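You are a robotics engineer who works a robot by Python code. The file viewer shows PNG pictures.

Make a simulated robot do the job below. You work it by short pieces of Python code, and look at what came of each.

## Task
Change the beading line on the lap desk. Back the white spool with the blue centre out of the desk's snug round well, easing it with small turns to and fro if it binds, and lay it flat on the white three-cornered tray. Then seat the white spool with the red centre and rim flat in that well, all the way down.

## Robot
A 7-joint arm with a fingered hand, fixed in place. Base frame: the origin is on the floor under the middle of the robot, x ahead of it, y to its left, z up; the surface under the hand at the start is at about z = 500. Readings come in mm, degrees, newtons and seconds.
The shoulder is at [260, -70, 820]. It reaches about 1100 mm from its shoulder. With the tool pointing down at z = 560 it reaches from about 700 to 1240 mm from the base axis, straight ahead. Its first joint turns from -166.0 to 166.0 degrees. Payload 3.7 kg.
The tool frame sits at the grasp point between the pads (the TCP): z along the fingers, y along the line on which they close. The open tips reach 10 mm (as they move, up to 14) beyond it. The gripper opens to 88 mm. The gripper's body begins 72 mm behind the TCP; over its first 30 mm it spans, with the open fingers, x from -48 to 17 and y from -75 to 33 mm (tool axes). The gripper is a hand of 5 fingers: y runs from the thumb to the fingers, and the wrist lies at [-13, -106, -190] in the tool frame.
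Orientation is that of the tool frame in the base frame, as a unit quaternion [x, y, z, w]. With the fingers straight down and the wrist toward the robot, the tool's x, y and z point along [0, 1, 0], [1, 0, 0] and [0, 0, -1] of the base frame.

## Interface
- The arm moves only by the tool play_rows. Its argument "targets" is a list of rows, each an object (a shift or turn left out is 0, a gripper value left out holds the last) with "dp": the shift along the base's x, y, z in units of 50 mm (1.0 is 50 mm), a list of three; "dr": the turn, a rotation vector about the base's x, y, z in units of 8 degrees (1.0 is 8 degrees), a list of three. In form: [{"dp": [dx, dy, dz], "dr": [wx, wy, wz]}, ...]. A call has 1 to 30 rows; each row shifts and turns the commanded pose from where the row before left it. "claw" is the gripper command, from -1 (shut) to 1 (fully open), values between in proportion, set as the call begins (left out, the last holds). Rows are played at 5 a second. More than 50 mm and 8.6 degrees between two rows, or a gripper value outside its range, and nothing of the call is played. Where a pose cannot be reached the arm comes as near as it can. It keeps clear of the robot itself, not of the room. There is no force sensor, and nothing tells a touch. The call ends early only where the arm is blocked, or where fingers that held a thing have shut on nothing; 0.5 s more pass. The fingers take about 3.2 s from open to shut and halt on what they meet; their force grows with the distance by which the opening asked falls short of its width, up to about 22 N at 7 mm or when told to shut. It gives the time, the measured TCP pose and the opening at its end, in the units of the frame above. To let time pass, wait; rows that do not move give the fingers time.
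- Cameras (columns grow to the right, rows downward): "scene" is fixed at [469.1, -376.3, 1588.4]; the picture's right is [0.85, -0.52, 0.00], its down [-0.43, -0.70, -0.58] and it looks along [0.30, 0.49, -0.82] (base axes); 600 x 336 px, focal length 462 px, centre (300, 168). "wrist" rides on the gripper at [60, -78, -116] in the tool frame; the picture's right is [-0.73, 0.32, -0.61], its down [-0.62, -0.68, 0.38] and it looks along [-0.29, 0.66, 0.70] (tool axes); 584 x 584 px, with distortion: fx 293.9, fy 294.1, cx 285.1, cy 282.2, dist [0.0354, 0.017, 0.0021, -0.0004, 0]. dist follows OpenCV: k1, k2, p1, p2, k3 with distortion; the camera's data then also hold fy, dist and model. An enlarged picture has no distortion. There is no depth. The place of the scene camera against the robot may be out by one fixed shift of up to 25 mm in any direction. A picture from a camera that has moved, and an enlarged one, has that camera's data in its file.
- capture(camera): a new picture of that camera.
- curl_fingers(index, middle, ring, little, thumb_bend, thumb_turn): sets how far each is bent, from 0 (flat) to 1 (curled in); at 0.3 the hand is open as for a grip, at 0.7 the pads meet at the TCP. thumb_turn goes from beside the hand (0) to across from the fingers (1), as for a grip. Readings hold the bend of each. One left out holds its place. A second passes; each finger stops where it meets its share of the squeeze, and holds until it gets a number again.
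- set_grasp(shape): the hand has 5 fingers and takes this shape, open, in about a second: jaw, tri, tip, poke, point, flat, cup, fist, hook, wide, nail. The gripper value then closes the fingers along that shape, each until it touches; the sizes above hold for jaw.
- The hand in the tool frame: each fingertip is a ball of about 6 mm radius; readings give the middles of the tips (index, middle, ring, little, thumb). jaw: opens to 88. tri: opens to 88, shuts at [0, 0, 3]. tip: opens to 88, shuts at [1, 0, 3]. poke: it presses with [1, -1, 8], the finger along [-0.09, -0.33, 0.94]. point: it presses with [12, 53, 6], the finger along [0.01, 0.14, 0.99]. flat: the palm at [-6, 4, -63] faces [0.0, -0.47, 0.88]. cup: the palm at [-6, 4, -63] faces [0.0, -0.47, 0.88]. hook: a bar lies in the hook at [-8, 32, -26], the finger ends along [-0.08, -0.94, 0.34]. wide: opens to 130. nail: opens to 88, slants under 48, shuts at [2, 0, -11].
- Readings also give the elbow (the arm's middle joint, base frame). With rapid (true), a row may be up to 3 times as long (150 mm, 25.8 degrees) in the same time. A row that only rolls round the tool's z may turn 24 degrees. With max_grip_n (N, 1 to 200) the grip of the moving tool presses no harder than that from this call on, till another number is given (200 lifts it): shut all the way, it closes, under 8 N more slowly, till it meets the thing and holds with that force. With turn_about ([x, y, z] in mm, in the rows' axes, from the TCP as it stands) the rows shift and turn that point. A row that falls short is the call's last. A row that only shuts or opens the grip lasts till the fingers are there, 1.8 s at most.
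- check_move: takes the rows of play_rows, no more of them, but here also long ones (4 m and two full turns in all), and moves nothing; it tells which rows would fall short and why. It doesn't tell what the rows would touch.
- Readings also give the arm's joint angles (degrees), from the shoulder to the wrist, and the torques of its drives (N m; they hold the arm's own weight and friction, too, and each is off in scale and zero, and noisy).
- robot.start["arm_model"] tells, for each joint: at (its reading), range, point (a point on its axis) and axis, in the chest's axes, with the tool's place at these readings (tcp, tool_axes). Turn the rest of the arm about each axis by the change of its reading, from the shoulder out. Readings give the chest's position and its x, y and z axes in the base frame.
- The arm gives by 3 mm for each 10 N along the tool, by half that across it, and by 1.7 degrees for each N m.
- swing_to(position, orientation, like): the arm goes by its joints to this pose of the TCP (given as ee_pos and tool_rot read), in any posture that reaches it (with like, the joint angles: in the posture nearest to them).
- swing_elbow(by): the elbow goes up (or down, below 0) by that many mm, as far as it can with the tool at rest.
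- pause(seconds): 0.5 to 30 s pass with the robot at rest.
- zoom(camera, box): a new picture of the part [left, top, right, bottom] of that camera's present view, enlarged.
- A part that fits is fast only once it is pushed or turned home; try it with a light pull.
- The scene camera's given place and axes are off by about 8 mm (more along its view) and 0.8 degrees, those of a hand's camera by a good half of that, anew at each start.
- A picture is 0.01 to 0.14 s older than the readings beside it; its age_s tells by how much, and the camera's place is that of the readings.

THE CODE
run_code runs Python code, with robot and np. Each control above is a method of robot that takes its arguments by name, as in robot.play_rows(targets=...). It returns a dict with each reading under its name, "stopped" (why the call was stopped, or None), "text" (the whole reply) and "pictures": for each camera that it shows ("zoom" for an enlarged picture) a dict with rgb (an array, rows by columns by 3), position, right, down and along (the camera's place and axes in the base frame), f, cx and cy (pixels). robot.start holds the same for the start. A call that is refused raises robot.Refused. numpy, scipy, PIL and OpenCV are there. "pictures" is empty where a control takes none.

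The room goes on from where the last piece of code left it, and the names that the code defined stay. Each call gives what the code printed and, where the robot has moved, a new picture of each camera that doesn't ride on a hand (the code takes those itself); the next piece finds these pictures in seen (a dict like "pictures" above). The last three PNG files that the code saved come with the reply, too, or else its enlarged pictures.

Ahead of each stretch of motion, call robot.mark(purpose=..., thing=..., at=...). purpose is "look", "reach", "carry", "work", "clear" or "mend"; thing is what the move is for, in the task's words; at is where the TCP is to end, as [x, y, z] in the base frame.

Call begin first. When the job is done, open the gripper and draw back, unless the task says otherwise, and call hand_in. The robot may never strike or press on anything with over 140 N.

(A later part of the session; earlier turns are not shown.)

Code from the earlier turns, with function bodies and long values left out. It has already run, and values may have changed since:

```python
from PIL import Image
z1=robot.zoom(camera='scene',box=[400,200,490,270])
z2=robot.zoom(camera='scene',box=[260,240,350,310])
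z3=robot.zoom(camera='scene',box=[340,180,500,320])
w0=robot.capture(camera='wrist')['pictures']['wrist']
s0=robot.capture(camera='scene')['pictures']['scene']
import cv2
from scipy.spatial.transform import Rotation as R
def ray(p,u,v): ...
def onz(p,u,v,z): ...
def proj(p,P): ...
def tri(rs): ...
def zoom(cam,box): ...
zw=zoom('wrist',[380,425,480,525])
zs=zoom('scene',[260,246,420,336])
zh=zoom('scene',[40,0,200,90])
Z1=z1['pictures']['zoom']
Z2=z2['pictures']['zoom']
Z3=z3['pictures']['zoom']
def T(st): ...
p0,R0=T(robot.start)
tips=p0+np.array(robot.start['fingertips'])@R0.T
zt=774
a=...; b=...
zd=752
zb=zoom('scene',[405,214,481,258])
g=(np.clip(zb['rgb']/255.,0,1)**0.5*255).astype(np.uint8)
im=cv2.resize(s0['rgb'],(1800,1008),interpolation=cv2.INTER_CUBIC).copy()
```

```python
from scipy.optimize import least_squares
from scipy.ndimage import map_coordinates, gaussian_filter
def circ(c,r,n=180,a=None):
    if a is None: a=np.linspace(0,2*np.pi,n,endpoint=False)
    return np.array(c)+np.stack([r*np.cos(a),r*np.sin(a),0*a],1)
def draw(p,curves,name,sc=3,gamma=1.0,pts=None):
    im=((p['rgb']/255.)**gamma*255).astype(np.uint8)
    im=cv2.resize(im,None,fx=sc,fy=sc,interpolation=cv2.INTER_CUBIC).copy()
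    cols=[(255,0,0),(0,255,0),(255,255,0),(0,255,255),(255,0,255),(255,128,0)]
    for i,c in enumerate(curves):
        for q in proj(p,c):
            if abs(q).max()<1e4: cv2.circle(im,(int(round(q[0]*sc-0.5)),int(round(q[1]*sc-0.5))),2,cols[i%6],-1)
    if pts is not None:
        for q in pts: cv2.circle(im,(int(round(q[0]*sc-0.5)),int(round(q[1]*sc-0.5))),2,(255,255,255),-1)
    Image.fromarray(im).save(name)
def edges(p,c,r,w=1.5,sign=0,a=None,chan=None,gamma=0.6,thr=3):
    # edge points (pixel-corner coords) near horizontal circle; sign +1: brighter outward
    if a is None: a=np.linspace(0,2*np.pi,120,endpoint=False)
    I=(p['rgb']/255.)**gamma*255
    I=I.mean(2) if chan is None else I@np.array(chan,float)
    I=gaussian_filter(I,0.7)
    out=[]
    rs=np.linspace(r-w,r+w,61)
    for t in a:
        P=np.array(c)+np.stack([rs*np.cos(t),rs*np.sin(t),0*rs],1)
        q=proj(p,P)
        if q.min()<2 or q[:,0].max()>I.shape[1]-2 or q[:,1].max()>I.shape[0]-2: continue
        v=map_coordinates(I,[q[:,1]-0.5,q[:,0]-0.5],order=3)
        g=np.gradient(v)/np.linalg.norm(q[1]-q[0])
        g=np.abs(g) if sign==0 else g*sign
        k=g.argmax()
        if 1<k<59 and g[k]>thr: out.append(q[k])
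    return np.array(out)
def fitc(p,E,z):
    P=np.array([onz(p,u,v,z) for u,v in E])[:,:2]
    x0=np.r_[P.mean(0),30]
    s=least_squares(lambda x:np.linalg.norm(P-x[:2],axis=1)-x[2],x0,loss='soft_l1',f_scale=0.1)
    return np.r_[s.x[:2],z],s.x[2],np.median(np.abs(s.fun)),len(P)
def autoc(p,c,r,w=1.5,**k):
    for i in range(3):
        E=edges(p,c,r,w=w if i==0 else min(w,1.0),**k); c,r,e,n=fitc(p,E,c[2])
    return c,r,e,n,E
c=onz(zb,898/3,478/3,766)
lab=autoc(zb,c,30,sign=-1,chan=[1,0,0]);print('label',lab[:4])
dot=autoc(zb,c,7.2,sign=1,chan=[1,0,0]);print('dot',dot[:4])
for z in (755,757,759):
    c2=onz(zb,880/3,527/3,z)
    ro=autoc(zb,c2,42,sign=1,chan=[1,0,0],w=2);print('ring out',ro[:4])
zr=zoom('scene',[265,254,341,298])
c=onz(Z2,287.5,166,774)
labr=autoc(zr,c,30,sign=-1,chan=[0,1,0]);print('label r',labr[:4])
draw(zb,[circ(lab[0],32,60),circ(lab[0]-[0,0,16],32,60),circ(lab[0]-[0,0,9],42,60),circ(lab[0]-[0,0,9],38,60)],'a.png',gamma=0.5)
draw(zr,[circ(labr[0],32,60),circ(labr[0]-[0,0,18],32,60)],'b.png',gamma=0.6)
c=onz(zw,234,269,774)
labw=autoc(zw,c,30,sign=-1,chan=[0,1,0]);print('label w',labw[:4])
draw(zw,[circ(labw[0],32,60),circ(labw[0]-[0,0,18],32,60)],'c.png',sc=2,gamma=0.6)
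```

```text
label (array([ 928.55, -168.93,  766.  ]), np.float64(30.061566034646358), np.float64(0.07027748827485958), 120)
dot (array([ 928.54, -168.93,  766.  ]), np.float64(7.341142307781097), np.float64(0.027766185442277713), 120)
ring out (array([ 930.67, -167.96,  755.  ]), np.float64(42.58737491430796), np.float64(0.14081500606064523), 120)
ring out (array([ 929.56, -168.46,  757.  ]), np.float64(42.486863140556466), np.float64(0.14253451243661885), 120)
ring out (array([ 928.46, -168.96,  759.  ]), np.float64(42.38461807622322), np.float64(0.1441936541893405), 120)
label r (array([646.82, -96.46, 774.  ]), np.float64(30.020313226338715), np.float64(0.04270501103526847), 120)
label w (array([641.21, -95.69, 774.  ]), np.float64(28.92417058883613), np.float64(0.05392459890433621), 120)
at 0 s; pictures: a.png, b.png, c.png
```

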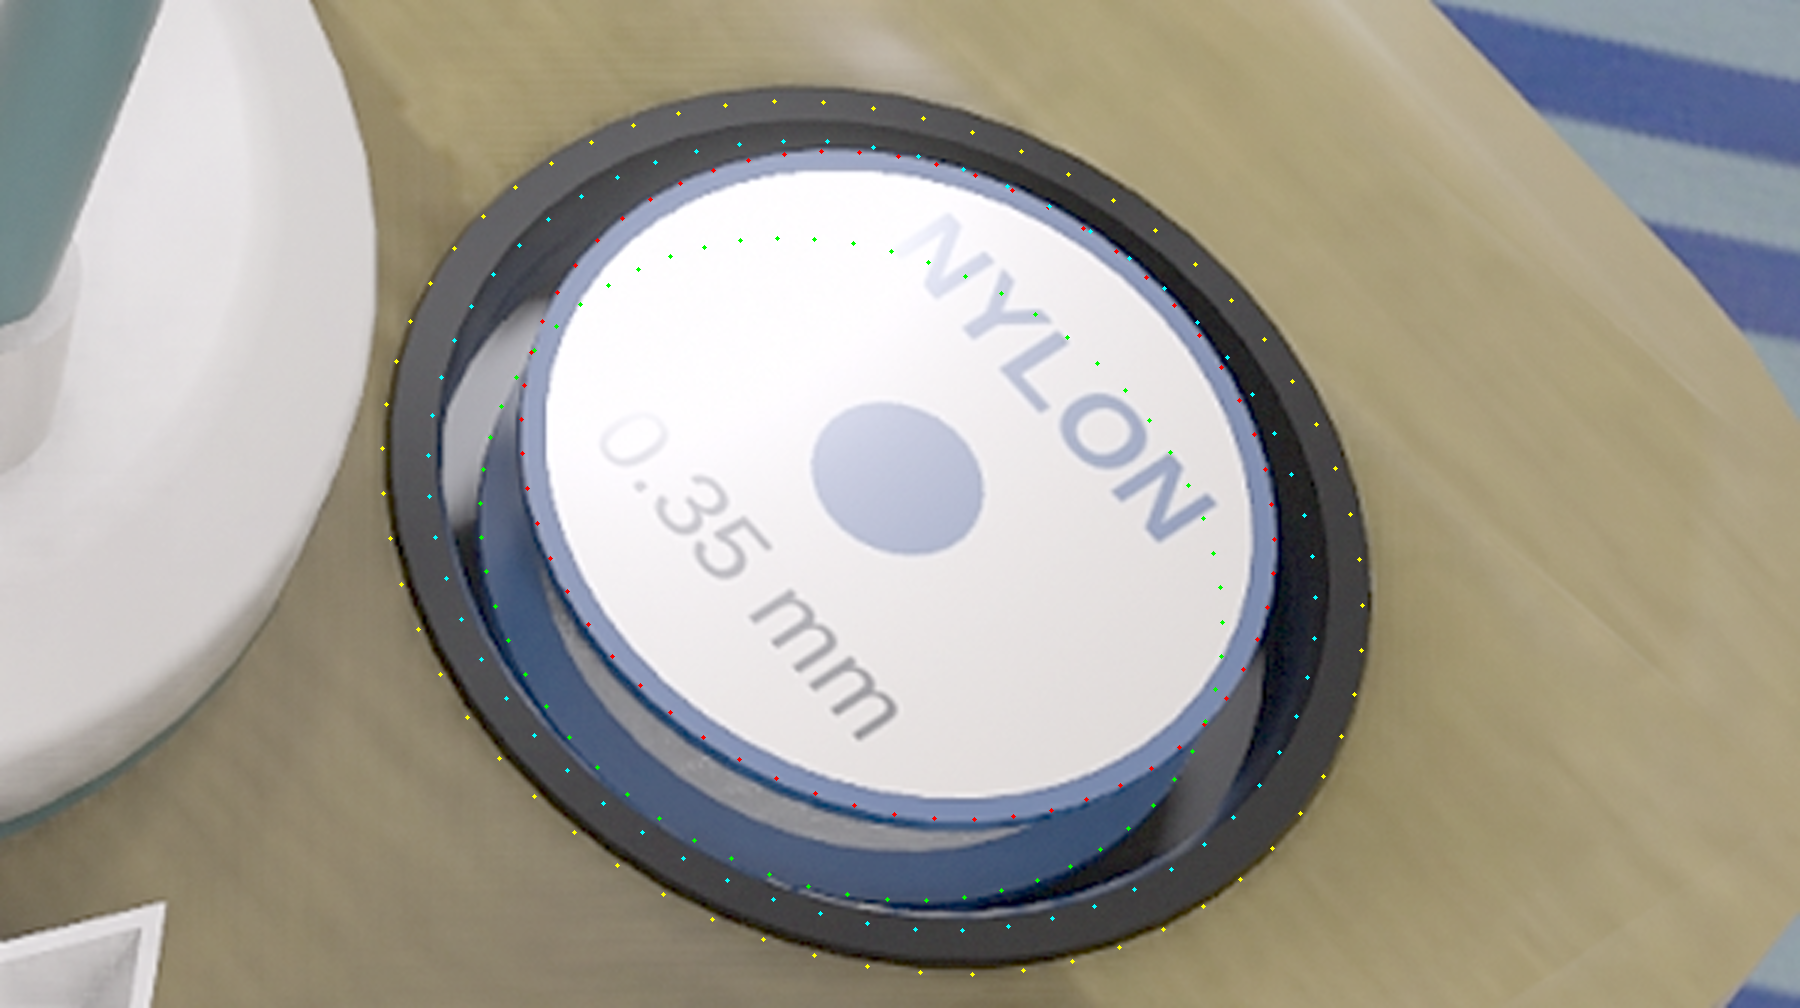

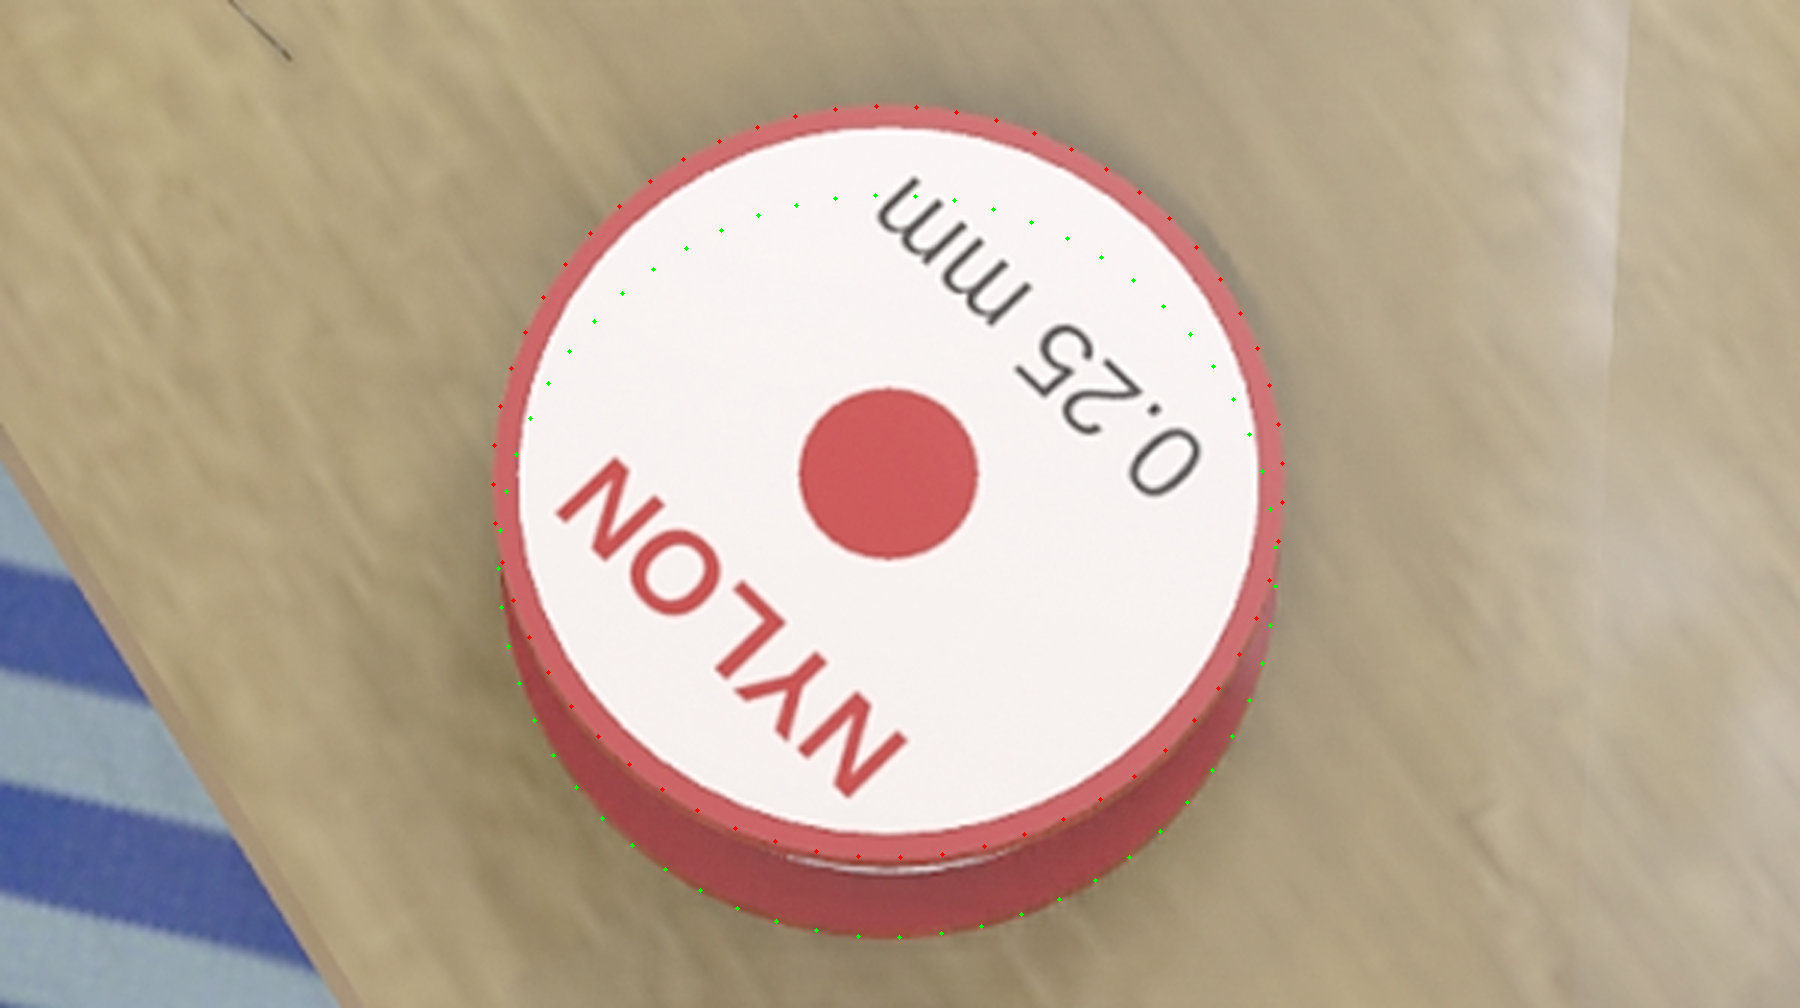

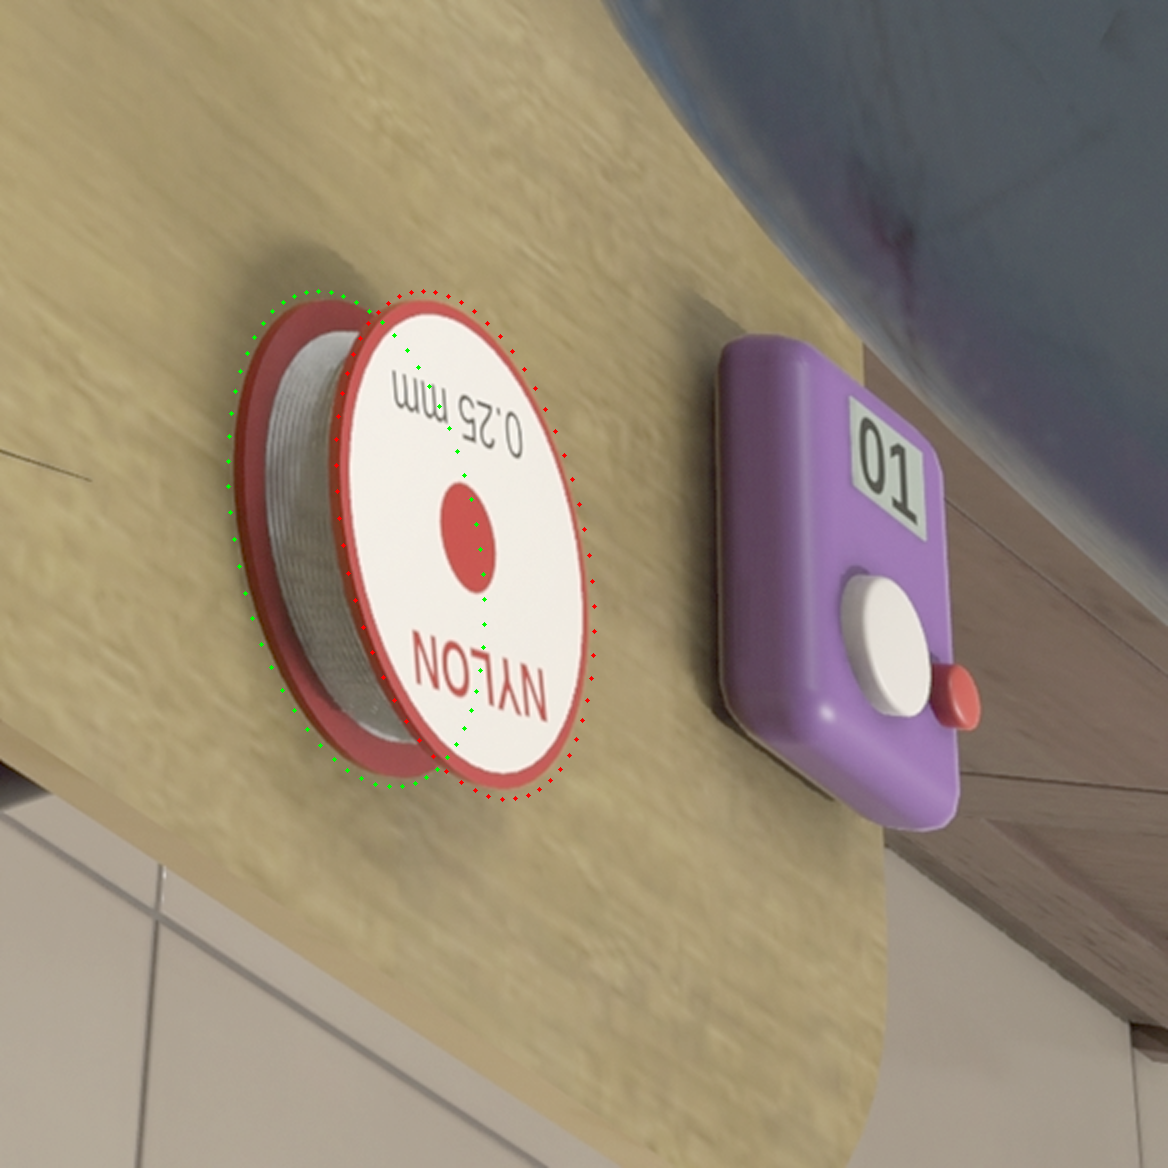

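```python
from scipy.interpolate import CubicSpline, PchipInterpolator
RD=np.array([[0,1,0],[1,0,0],[0,0,-1.]])
def Ry(yaw): return R.from_euler('z',yaw,degrees=True).as_matrix()@RD
cmd={'p':np.array(robot.start['ee_pos'],float),'R':RD.copy()}
def plan(wps,vmax=40,wmax=7,nmin=2,ease=True):
    P=np.array([cmd['p']]+[np.array(w[0],float) for w in wps])
    Rs=[cmd['R']]+[Ry(w[1]) if np.isscalar(w[1]) else w[1] for w in wps]
    V=np.array([R.from_matrix(r@cmd['R'].T).as_rotvec() for r in Rs])
    d=np.maximum(np.linalg.norm(np.diff(P,axis=0),axis=1)/vmax,np.degrees(np.linalg.norm(np.diff(V,axis=0),axis=1))/wmax)+1e-6
    s=np.r_[0,np.cumsum(d)]
    fp=CubicSpline(s,P,bc_type='natural');fv=PchipInterpolator(s,V)
    n=max(nmin,int(np.ceil(s[-1])))
    while True:
        w=np.ones(n)
        if ease:
            w=np.minimum(w,np.minimum((np.arange(n)+0.7)/2.5,(np.arange(n)[::-1]+0.6)/3))
        t=np.r_[0,np.cumsum(w)]/w.sum()*s[-1]
        pp=fp(t);rr=R.from_rotvec(fv(t))
        dp=np.diff(pp,axis=0);dr=np.degrees((rr[1:]*rr[:-1].inv()).as_rotvec())
        if np.linalg.norm(dp,axis=1).max()<=min(49.5,vmax*1.1) and np.linalg.norm(dr,axis=1).max()<=min(8.4,wmax*1.15): break
        n+=1
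    rows=[{'dp':(a/50).tolist(),'dr':(b/8).tolist()} for a,b in zip(dp,dr)]
    return rows,pp,[r.as_matrix()@cmd['R'] for r in rr]
log=[]
def rep(r):
    global last
    last=r;log.append({k:v for k,v in r.items() if k!='pictures'}|{'cmd':cmd['p'].copy(),'cmdR':cmd['R'].copy()})
    p,Rm=T(r)
    print('t',r['time'],'stopped',r['stopped'],'p',p,'err',p-cmd['p'],'roterr',np.degrees(R.from_matrix(Rm@cmd['R'].T).as_rotvec()),'w',r['gripper_width'])
    print('   tips',r['fingertips'],'bend',r['bend']);print('   q',r['joint angles'],'tau',r['joint torques'],'elbow',r['elbow'])
def go(wps,claw=None,extra=0,grip=None,**k):
    rows,pp,rr=plan(wps,**k)
    rows+=[{'dp':[0,0,0]}]*extra
    a={'targets':rows}
    if claw is not None:a['claw']=claw
    if grip is not None:a['max_grip_n']=grip
    r=robot.play_rows(**a)
    cmd['p']=pp[-1].copy();cmd['R']=rr[-1].copy()
    rep(r);return r
camT=R0.T@(w0['position']-p0);camR=R0.T@np.stack([w0['right'],w0['down'],w0['along']],1)
def vcam(p,Rm):
    c=dict(w0);M=Rm@camR
    c.update(position=np.array(p)+Rm@camT,right=M[:,0],down=M[:,1],along=M[:,2]);return c
objs=np.array([[646,-105,768],[929,-178,760],[802,-187,765],[860,-130,770]])
for p,y in (((620,-60,960),15),((690,-190,920),25),((760,-245,890),35),((860,-245,850),48),((925,-195,810),57),((929,-178,766),57)):
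    print(p,y,(proj(vcam(p,Ry(y)),objs)*2).round().tolist())
wps=[((600,20,965),12),((730,-235,900),30)]
rows,pp,rr=plan(wps);print(len(rows));print(robot.check_move(targets=rows)['text'])
rows,pp,rr=plan(wps+[((860,-255,850),48),((929,-185,800),57)],vmax=45);print(len(rows));print(robot.check_move(targets=rows)['text'])
```

```text
(620, -60, 960) 15 [[416.0, 805.0], [687.0, 613.0], [637.0, 718.0], [628.0, 610.0]]
(690, -190, 920) 25 [[120.0, 643.0], [621.0, 556.0], [515.0, 643.0], [534.0, 523.0]]
(760, -245, 890) 35 [[-228.0, 457.0], [580.0, 537.0], [410.0, 596.0], [469.0, 471.0]]
(860, -245, 850) 48 [[-1985.0, -168.0], [523.0, 566.0], [208.0, 585.0], [371.0, 445.0]]
(925, -195, 810) 57 [[-91366.0, -28131.0], [471.0, 663.0], [-187.0, 678.0], [253.0, 468.0]]
(929, -178, 766) 57 [[-5759110762.0, -2047594142.0], [545.0, 681.0], [-464.0, 739.0], [275.0, 427.0]]
18
every row is in reach
fingertips at the last pose, as now bent (base frame): [[770.0, -207.0, 898.0], [778.0, -219.0, 897.0], [785.0, -231.0, 900.0], [790.0, -243.0, 916.0], [687.0, -261.0, 899.0]]
22
every row is in reach
fingertips at the last pose, as now bent (base frame): [[951.0, -142.0, 798.0], [964.0, -149.0, 797.0], [975.0, -157.0, 800.0], [985.0, -166.0, 816.0], [902.0, -228.0, 799.0]]
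at 0 s; pictures: scene
```

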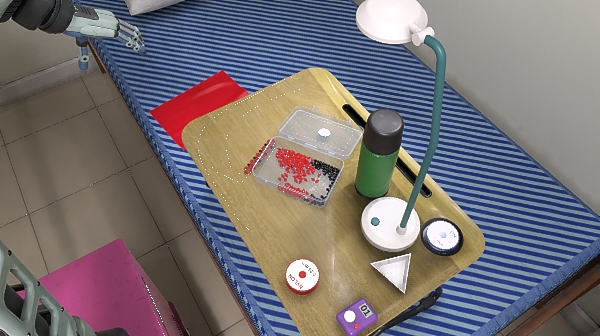

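```python
print((proj(vcam((690,-210,925),Ry(18)),objs)*2).round().tolist())
robot.mark(purpose='reach',thing='white spool with the blue centre',at=[929,-178,762])
rep(robot.set_grasp(shape='tri'))
go([((590,20,975),8),((690,-210,925),18)],vmax=44)
w1=robot.capture(camera='wrist');st1=w1;w1=w1['pictures']['wrist']
print(st1['ee_pos'],w1['position'],T(st1)[1].T@(w1['position']-T(st1)[0]),camT)
Image.fromarray(w1['rgb']).resize((1168,1168),Image.LANCZOS).save('w1.png')
```

```text
[[56.0, 631.0], [577.0, 505.0], [476.0, 598.0], [485.0, 477.0]]
t 0.9 stopped None p [ 520.7  366.4 1003.8] err [-0.2 -0.6 -0.6] roterr [0.   0.16 0.  ] w 86.4
   tips [[6.8, 48.9, 1.8], [-6.8, 49.9, 3.0], [-21.1, -6.1, -42.2], [-30.0, -7.8, -46.9], [0.2, -50.6, 1.1]] bend [0.31, 0.3, 0.92, 0.93, 0.3, 0.97]
   q [-69.5, 0.4, 0.4, 108.1, -39.2, 63.3, 85.6] tau [-0.45, -10.76, 1.29, -12.8, -0.55, -0.22, -0.09] elbow [276.2, -27.0, 1287.1]
t 5.2 stopped None p [ 690.1 -211.8  926.5] err [ 0.1 -1.8  1.5] roterr [ 0.32  0.05 -0.27] w 86.4
   tips [[6.8, 48.9, 1.8], [-6.8, 49.9, 3.0], [-20.6, -6.4, -45.9], [-29.7, -7.0, -52.0], [0.2, -50.6, 1.1]] bend [0.31, 0.3, 0.95, 0.96, 0.3, 0.97]
   q [-74.1, -48.4, -66.1, 125.1, -49.6, 45.6, 10.2] tau [-0.21, 14.3, 7.99, -9.65, -0.08, -0.58, -0.07] elbow [203.3, -406.5, 1142.9]
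Traceback (most recent call last):
  File "code8", line 6, in <module>
    print(st1['ee_pos'],w1['position'],T(st1)[1].T@(w1['position']-T(st1)[0]),camT)
          ~~~^^^^^^^^^^
KeyError: 'ee_pos'
at 5 s; pictures: scene
```

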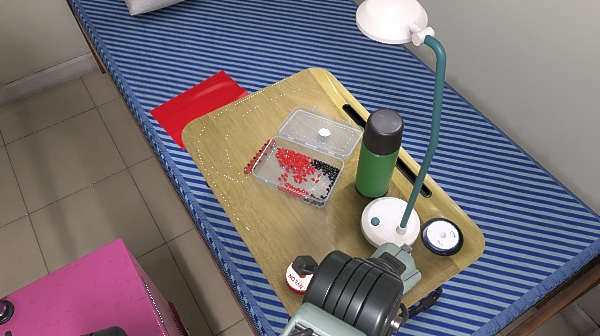

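```python
print(st1.keys(),st1['text'])
def camM(p): return np.stack([p['right'],p['down'],p['along']],1)
p1,R1=T(last)
print(w1['position'],R1.T@(w1['position']-p1),camT)
print(np.degrees(R.from_matrix(camM(w1)@camR.T@R1.T).as_rotvec()))
w1b=robot.capture(camera='wrist')['pictures']['wrist'];print(w1b['position'])
Image.fromarray(w1['rgb']).resize((1168,1168),Image.LANCZOS).save('w1.png')
```

```text
dict_keys(['stopped', 'text', 'taken', 'pictures']) taken
[ 597.1 -178.7 1042.4] [  60.49  -78.41 -115.63] [  58.   -76.9 -114.8]
[ 0.12 -0.03  0.08]
[ 597.1 -178.7 1042.4]
at 5 s; pictures: w1.png
```

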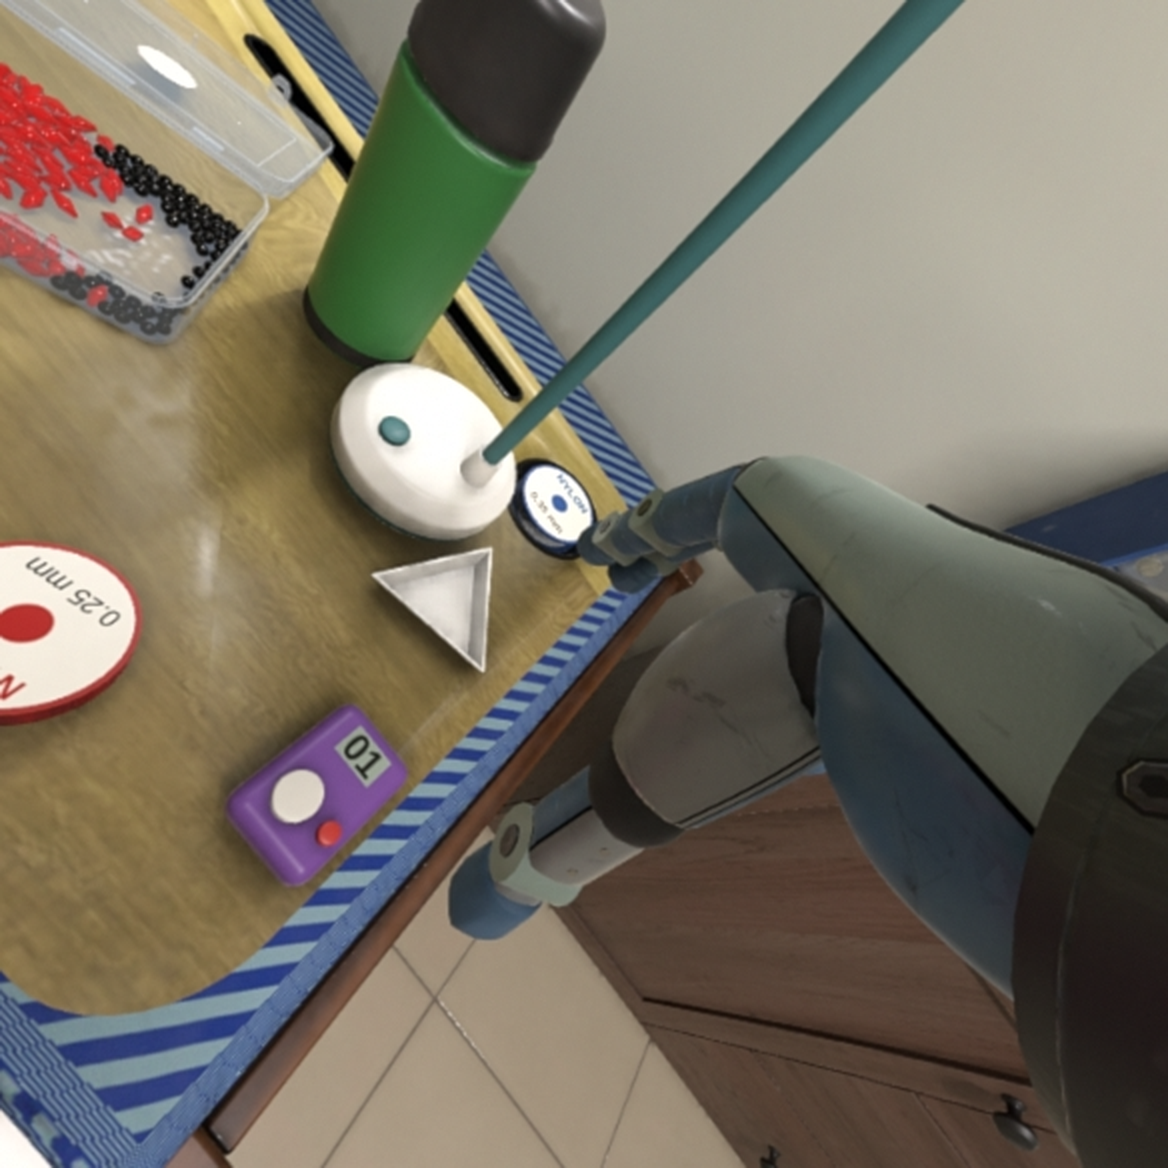

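```python
print('wardrobe',onz(w1,325,520,0),onz(w1,280,455,0),onz(w1,375,580,0))
w1_b=zoom('wrist',[235,205,325,295])
w1_t=zoom('wrist',[170,255,265,350])
w1_r=zoom('wrist',[0,260,110,370])
w1_m=zoom('wrist',[110,345,210,445])
w1_l=zoom('wrist',[160,175,265,280])
def mosaic(ps,name,cols=3):
    ims=[p['rgb'] for p in ps]
    while len(ims)%cols: ims.append(ims[0]*0)
    Image.fromarray(np.vstack([np.hstack(ims[i:i+cols]) for i in range(0,len(ims),cols)])).save(name)
mosaic([w1_b,w1_t,w1_r,w1_m,w1_l],'m.png')
print('red',tri([ray(w1,13,311),ray(zw,234,269)]))
print('timer',tri([ray(w1,149,398),ray(zw,447,321)]),tri([ray(w1,164.5,416.5),ray(zw,481,348)]))
for z in (755,765,775):
    print(autoc(w1_r,onz(w1,13,311,z),30,sign=-1,chan=[0,1,0],w=2.5)[:4], autoc(zw,onz(zw,234,269,z),29.5,sign=-1,chan=[0,1,0],w=2)[:4])
    print('   blue',autoc(w1_b,onz(w1,279.7,251.7,z-10),30,sign=-1,chan=[1,0,0],w=2)[:4])
```

```text
wardrobe [ 1078.27 -1055.23     0.  ] [1089.72 -763.24    0.  ] [ 1097.53 -1355.32     0.  ]
red (array([640.47, -96.56, 773.33]), [np.float64(0.9672882103631825), np.float64(0.9672882103632162)])
timer (array([ 668.43, -203.91,  777.59]), [np.float64(1.5505858744121528), np.float64(1.5505858744122953)]) (array([ 668.37, -223.2 ,  777.9 ]), [np.float64(1.2600059775432433), np.float64(1.2600059775432104)])
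(array([641.99, -91.42, 755.  ]), np.float64(31.092485737519038), np.float64(0.018243917738208992), 70) (array([ 652.07, -124.35,  755.  ]), np.float64(30.516156741297074), np.float64(0.05810705203014699), 120)
   blue (array([ 931.83, -168.16,  745.  ]), np.float64(30.93844268626789), np.float64(0.057450907566042986), 107)
(array([640.43, -94.46, 765.  ]), np.float64(30.011285217341648), np.float64(0.01700133716090768), 70) (array([ 646.35, -109.27,  765.  ]), np.float64(29.67782505428211), np.float64(0.05649003656048812), 120)
   blue (array([ 920.58, -168.51,  755.  ]), np.float64(29.897189289185157), np.float64(0.05211278016377463), 107)
(array([638.86, -97.5 , 775.  ]), np.float64(28.92957936376018), np.float64(0.016917556299841152), 70) (array([640.64, -94.19, 775.  ]), np.float64(28.840421994680366), np.float64(0.05358368208234765), 120)
   blue (array([ 909.32, -168.86,  765.  ]), np.float64(28.853306232614283), np.float64(0.05399699643059819), 109)
at 5 s; pictures: m.png
```

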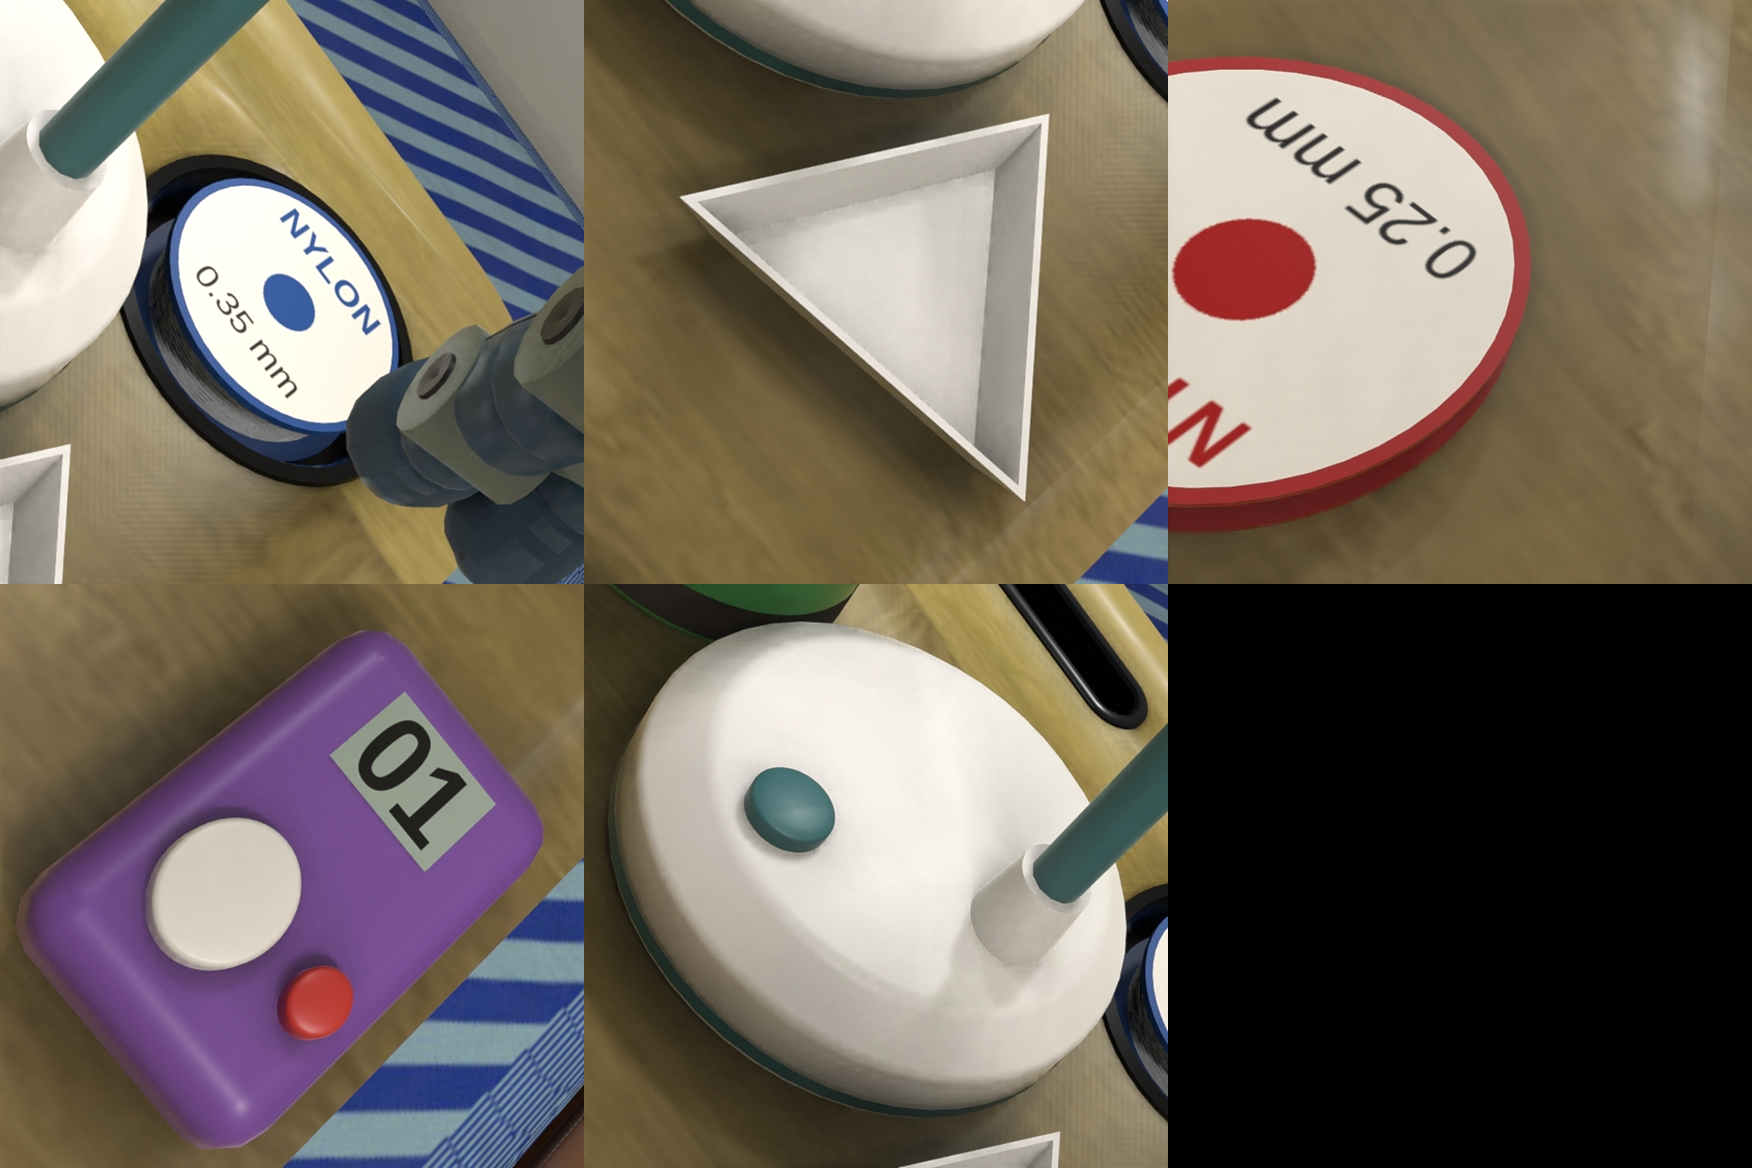

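```python
zt_=zoom('scene',[352,250,428,296]);zm_=zoom('scene',[320,292,396,336]);zl_=zoom('scene',[345,195,441,251])
mosaic([zt_,zm_,zl_],'m.png',cols=1)
def corner(p,u,v,win=5):
    g=cv2.cvtColor(p['rgb'],cv2.COLOR_RGB2GRAY)
    c=cv2.cornerSubPix(g,np.array([[[u-.5,v-.5]]],np.float32),(win,win),(-1,-1),(3,40,0.01))
    return c[0,0]+0.5
Image.fromarray(zw['rgb'][150:350,350:550]).resize((800,800),Image.BICUBIC).save('t.png')
```

```text
at 5 s; pictures: m.png, t.png
```

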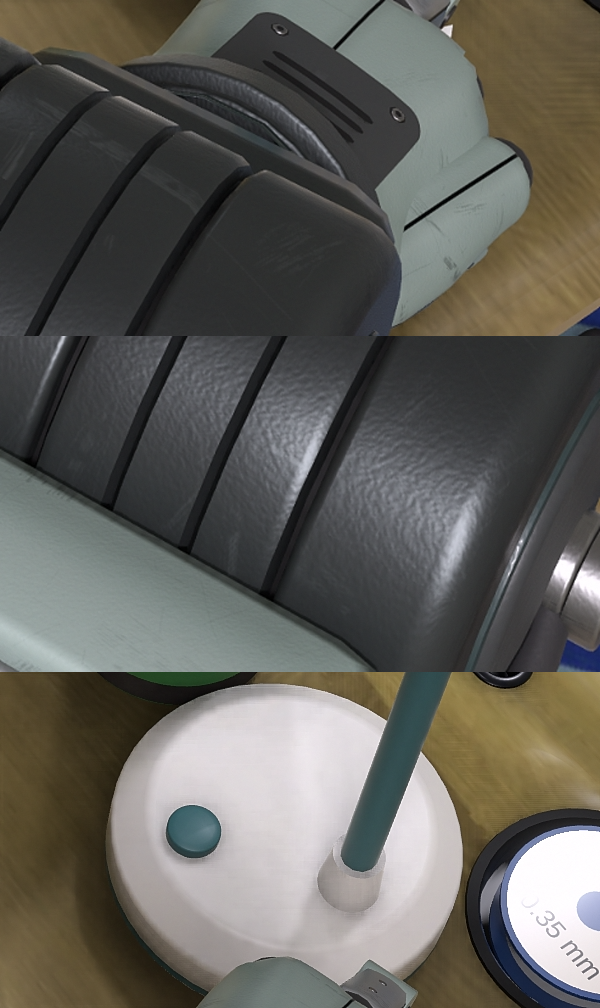

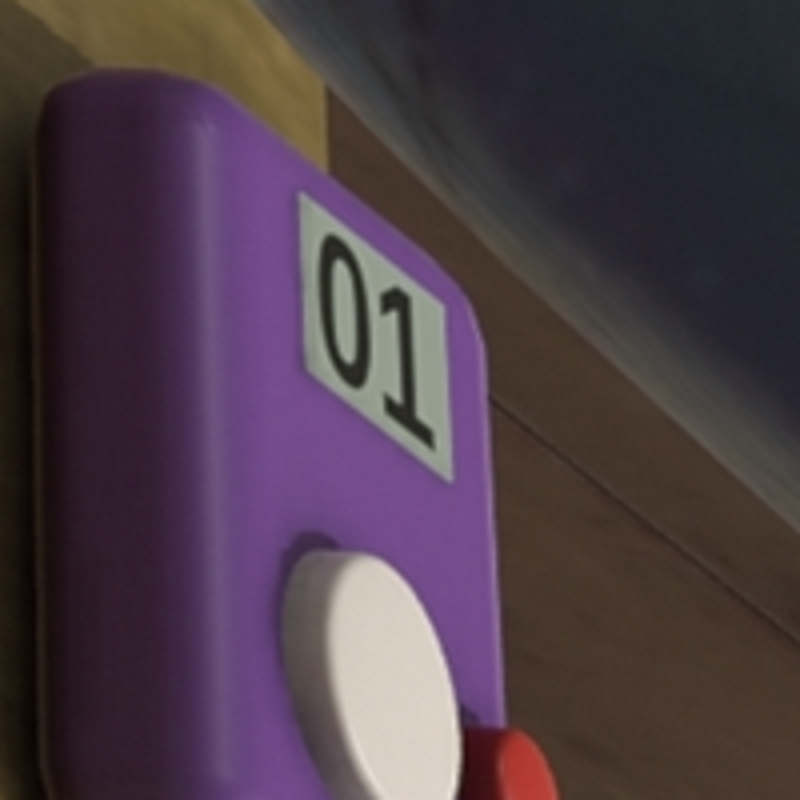

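```python
CT=np.array([60,-78,-116.])
CO=[];PO=[]   # circle obs (group,pic,name,E), point obs (group,pic,name,uv)
EE={0:[np.array(robot.start['ee_pos']),np.array(log[0]['ee_pos'])],1:[np.array(log[1]['ee_pos'])]}
CAM={0:w0,1:w1}
CO+=[('S',zb,'blue',lab[4]),('S',zr,'red',labr[4]),(0,zw,'red',labw[4])]
CO+=[(1,w1_r,'red',autoc(w1_r,onz(w1,13,311,774),29,sign=-1,chan=[0,1,0],w=2)[4]),(1,w1_b,'blue',autoc(w1_b,onz(w1,279.7,251.7,764),29,sign=-1,chan=[1,0,0],w=2)[4])]
def addp(g,p,name,u,v,ref=True):
    q=corner(p,u,v,4) if ref else np.array([u,v],float)
    if np.linalg.norm(q-[u,v])>2.5:q=np.array([u,v],float)
    PO.append((g,p,name,q))
for n,q in zip(('t1','t2','t3'),((414,66),(565,28),(542,178))): addp('S',zs,n,*q)
for n,q in zip(('t1','t2','t3'),((680-584,197),(1049-584,114),(1025-584,501))): addp(1,w1_t,n,*q)
for n,q in zip(('d1','d2','d3','d4'),((405,692-584),(495,804-584),(425,871-584),(331,755-584))): addp(1,w1_m,n,*q)
for n,q in zip(('d1','d2','d3','d4'),((300,192),(445,304),(453,482),(305,370))): addp(0,zw,n,350+q[0]/4,150+q[1]/4)
for n,q in zip(('d1','d2','d3','d4'),((394,212),(423,252),(398,269),(370,229))): addp('S',zs,n,*q)
addp('S',zl_,'btn',195,829-672,False);addp(1,w1_l,'btn',793-584,805-584,False)
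addp('S',zl_,'stem',361,857-672,False);addp(1,w1_l,'stem',1057-584,877-584,False)
SIG={'btn':4,'stem':6}
L={'red':np.array([640,-97,774.]),'blue':np.array([911,-169,764.])}
HO=[]  # points fixed in the tool frame, seen by the scene camera: (stop,pic,name,uv)
FO=[]  # fingertip obs in wrist camera: (pic, tool xyz, uv, sigma mm)
def corr(p,g,S):
    q=dict(p);M=camM(p);o=np.array(p['position'],float)
    if g=='S':
        M=R.from_rotvec(np.radians(S['S'][3:])).as_matrix()@M;o=o+S['S'][:3]
    else:
        Rt=M@camR.T
        n=S.get(('n',g),np.zeros(6))
        o=o+Rt@S['W'][:3]+n[:3]
        M=R.from_rotvec(np.radians(n[3:])).as_matrix()@Rt@R.from_rotvec(np.radians(S['W'][3:])).as_matrix()@camR
    q.update(position=o,right=M[:,0],down=M[:,1],along=M[:,2]);return q
def rays(p,E):
    E=np.atleast_2d(E)
    if 'dist' in p: return np.array([ray(p,*e)[1] for e in E])
    d=np.c_[(E[:,0]-p['cx'])/p['f'],(E[:,1]-p['cy'])/p['f'],np.ones(len(E))]@camM(p).T
    return d/np.linalg.norm(d,axis=1)[:,None]
def tcp_of(p): 
    Rt=camM(p)@camR.T;return p['position']-Rt@CT,Rt
def BA(verbose=True):
    global S
    for n in set(o[2] for o in PO):
        if n not in L: L[n]=tri([ray(o[1],*o[3]) for o in PO if o[2]==n])[0]
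    keys=[('S',6),('W',6),('r',1)]+[(('n',g),6) for g in CAM]+[(n,3) for n in L]
    x0=np.concatenate([L[k] if k in L else ([29.] if k=='r' else np.zeros(n)) for k,n in keys])
    def un(x):
        S={};i=0
        for k,n in keys:S[k]=x[i:i+n];i+=n
        return S
    def f(x):
        S=un(x);r=[S['S'][:3]/15,S['S'][3:]/0.6,S['W'][:3]/3,S['W'][3:]/0.35]
        for g in CAM:
            n=S[('n',g)];r+=[n[:3]/0.8,n[3:]/0.1]
            for e in EE[g]: r.append((tcp_of(CAM[g])[0]+n[:3]-e)/0.8)
        for g,p,n,E in CO:
            q=corr(p,g,S);d=rays(q,E[::3]);c=S[n]
            P=q['position']+d*((c[2]-q['position'][2])/d[:,2])[:,None]
            e=(np.linalg.norm(P-c,axis=1)-S['r'][0])/0.25
            r.append(e/np.sqrt(1+e*e/4))
        for g,p,n,uv in PO:
            r.append((proj(corr(p,g,S),S[n])[0]-uv)/SIG.get(n,1.2))
        for p,X,uv,sg in FO:
            d=R.from_rotvec(np.radians(S['W'][3:])).as_matrix()@camR@camM(p).T@rays(p,uv)[0]
            r.append(np.cross(X-CT-S['W'][:3],d)/sg)
        return np.concatenate(r)
    s=least_squares(f,x0);S=un(s.x);sd=un(np.sqrt(np.diag(np.linalg.pinv(s.jac.T@s.jac))))
    for k in L:L[k]=S[k]
    if verbose:
        print('cost',s.cost,len(s.fun))
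        for k in S: print(k,S[k],'+-',sd[k])
BA()
```

```text
cost 9.360542520912889 258
S [  4.7    8.53 -21.45  -0.12   0.68  -0.47] +- [3.76 4.16 3.72 0.2  0.15 0.15]
W [-0.87 -0.42 -0.86  0.15 -0.11  0.12] +- [2.84 2.92 2.94 0.12 0.1  0.13]
r [29.09] +- [0.07]
('n', 0) [-0.84  1.14  0.63  0.01  0.02  0.01] +- [0.46 0.46 0.45 0.09 0.09 0.08]
('n', 1) [ 0.28 -0.38  0.17 -0.02 -0.01 -0.02] +- [0.56 0.56 0.54 0.09 0.09 0.08]
red [639.04 -99.22 773.9 ] +- [2.9  2.86 3.08]
blue [ 911.92 -171.75  762.81] +- [2.66 2.72 3.2 ]
t2 [ 833.74 -169.67  766.9 ] +- [2.97 2.77 3.47]
d1 [ 702.69 -201.07  775.93] +- [2.9  2.89 3.13]
d2 [ 702.85 -223.13  775.94] +- [2.92 2.92 3.14]
t3 [ 774.79 -223.44  766.67] +- [2.96 2.87 3.41]
stem [ 838.98 -129.07  807.49] +- [4.73 3.09 5.57]
t1 [ 757.81 -145.4   766.72] +- [3.07 2.81 3.88]
btn [808.79 -88.93 791.15] +- [4.03 3.13 5.18]
d4 [ 688.7  -201.18  775.79] +- [2.91 2.9  3.13]
d3 [ 688.86 -223.21  775.74] +- [2.93 2.93 3.14]
at 5 s; pictures: none, as the robot has not moved
```

```python
def clear(pp,rr):
    out=[]
    for p,Rm in zip(pp,rr):
        s=Rm.T@np.r_[L['stem'][:2]-p[:2],0]
        dh=np.hypot(max(-48-s[0],0,s[0]-20),max(-110-s[1],0,s[1]-62))-7
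        dc=np.hypot(s[0]-60,s[1]+78)-7-25
        out.append((round(dh),round(dc)))
    return out
wps=[((815,-250,875),36),((910,-177,808),57)]
rows,pp,rr=plan(wps,vmax=35);c=clear(pp,rr);print(c)
assert min(min(x) for x in c)>25
robot.mark(purpose='reach',thing='white spool with the blue centre',at=[912,-172,768])
go(wps,vmax=35,claw=0.75)
def stop(g):
    w=robot.capture(camera='wrist')['pictures']['wrist'];CAM[g]=w;EE[g]=[np.array(last['ee_pos'])]
    Image.fromarray(w['rgb']).resize((1168,1168),Image.LANCZOS).save('w.png');return w
w2=stop(2);print(tcp_of(w2)[0])
```

```text
[(98, 214), (93, 208), (81, 193), (70, 174), (66, 159), (64, 144), (61, 128), (58, 109), (57, 87), (57, 68), (58, 56), (59, 52)]
t 7.8 stopped None p [ 911.6 -178.5  808.6] err [ 1.6 -1.5  0.6] roterr [-0.19  0.17  0.01] w 76.1
   tips [[7.3, 44.0, 2.6], [-7.4, 43.7, 2.4], [-20.6, -6.4, -45.9], [-29.7, -7.0, -52.0], [0.1, -44.4, 1.8]] bend [0.35, 0.35, 0.95, 0.96, 0.36, 0.98]
   q [-115.5, -69.2, -88.7, 94.3, -50.3, 57.4, -32.7] tau [-0.1, 25.59, 11.8, -4.52, 0.18, -0.59, -0.14] elbow [484.1, -445.1, 985.9]
[ 912.03 -178.6   807.95]
at 8 s; pictures: scene, w.png
```

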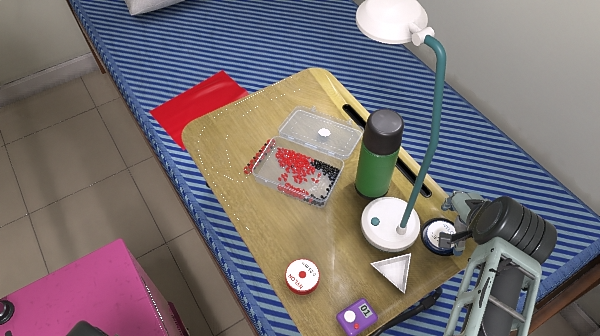

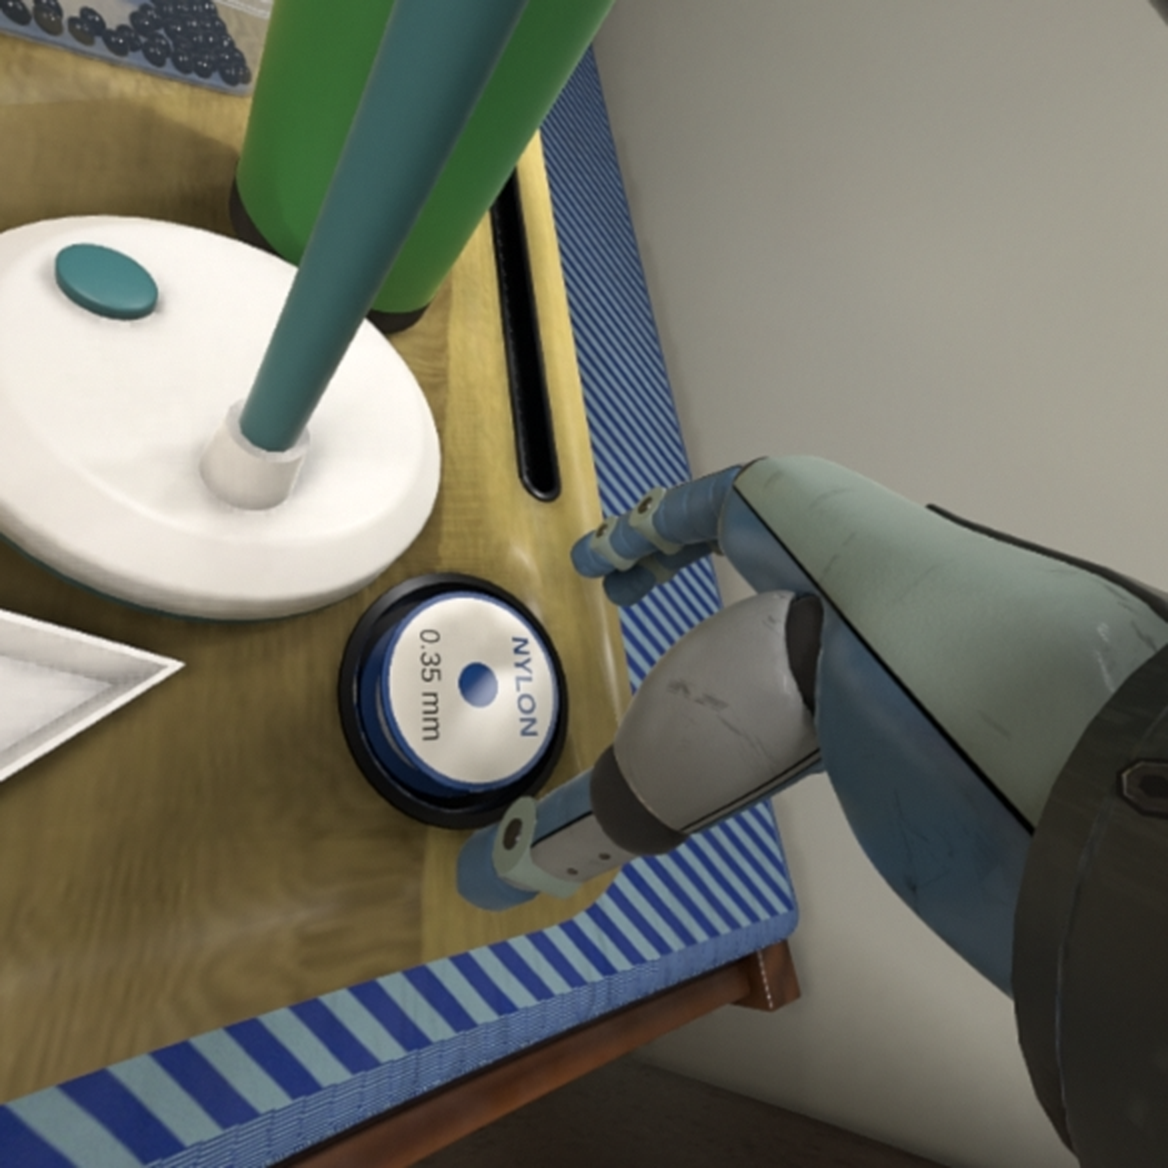

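```python
w2_b=zoom('wrist',[160,280,300,420])
w2_t=zoom('wrist',[20,290,120,390])
w2_f=zoom('wrist',[270,225,370,325])
w2_h=zoom('wrist',[215,375,315,475])
s2=zoom('scene',[400,182,520,262])
b=autoc(w2_b,onz(w2,239,342,762.8),29.1,sign=-1,chan=[1,0,0],w=2);print(b[:4])
CO.append((2,w2_b,'blue',b[4]))
q=proj(w2_t,onz(w2,92.7,332,767))[0];addp(2,w2_t,'t2',*q);print(q,PO[-1][3])
BA()
def ball(p,c,r=6,n=30):
    d=c-p['position'];d/=np.linalg.norm(d);u=np.cross(d,[0,0,1.]);u/=np.linalg.norm(u);v=np.cross(d,u)
    a=np.linspace(0,2*np.pi,n,endpoint=False);return np.vstack([c+r*(np.outer(np.cos(a),u)+np.outer(np.sin(a),v)),c])
def pose(g):
    p,Rt=tcp_of(CAM[g]);n=S.get(('n',g),np.zeros(6));return p+n[:3],R.from_rotvec(np.radians(n[3:])).as_matrix()@Rt
p2,R2=pose(2);tips=p2+np.array(last['fingertips'])@R2.T;print(p2)
for nm,p,g in (('a.png',w2_f,2),('b.png',w2_h,2),('c.png',s2,'S')):
    q=corr(p,g,S);draw(q,[ball(q,tips[i]) for i in (0,1,4)],nm,sc=2,gamma=0.7)
```

```text
(array([ 914.88, -168.77,  762.8 ]), np.float64(29.88173327134442), np.float64(0.1850673805188059), 115)
[410.97 246.15] [412.32 245.97]
cost 38.562072738841884 308
S [  5.79   8.27 -22.69   0.06   0.54  -0.34] +- [2.87 3.27 3.7  0.2  0.15 0.14]
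W [ 0.31  1.01 -0.85  0.01 -0.12  0.07] +- [1.48 1.64 2.94 0.11 0.1  0.13]
r [29.05] +- [0.07]
('n', 0) [-0.8   0.99  0.75 -0.03  0.05  0.01] +- [0.46 0.46 0.45 0.09 0.09 0.08]
('n', 1) [ 0.24 -0.1   1.03  0.01 -0.16 -0.01] +- [0.52 0.53 0.49 0.09 0.08 0.08]
('n', 2) [-0.23  0.   -0.71 -0.05  0.11 -0.01] +- [0.54 0.54 0.5  0.1  0.1  0.09]
red [641.17 -97.19 775.58] +- [1.53 1.52 3.04]
blue [ 912.71 -169.35  766.66] +- [1.38 1.48 3.05]
t2 [ 835.91 -167.28  769.09] +- [1.45 1.49 3.06]
d1 [ 704.8  -198.81  777.81] +- [1.58 1.61 3.09]
d2 [ 704.97 -220.81  777.84] +- [1.6  1.65 3.1 ]
t3 [ 776.58 -220.98  769.29] +- [1.77 1.62 3.33]
stem [ 840.24 -126.91  810.4 ] +- [4.09 2.05 5.46]
t1 [ 759.48 -143.24  769.49] +- [1.93 1.53 3.78]
btn [810.11 -86.94 794.11] +- [3.24 2.08 5.07]
d4 [ 690.83 -198.92  777.64] +- [1.59 1.62 3.09]
d3 [ 691.   -220.91  777.6 ] +- [1.61 1.66 3.1 ]
[ 911.8  -178.6   807.24]
at 8 s; pictures: a.png, b.png, c.png
```

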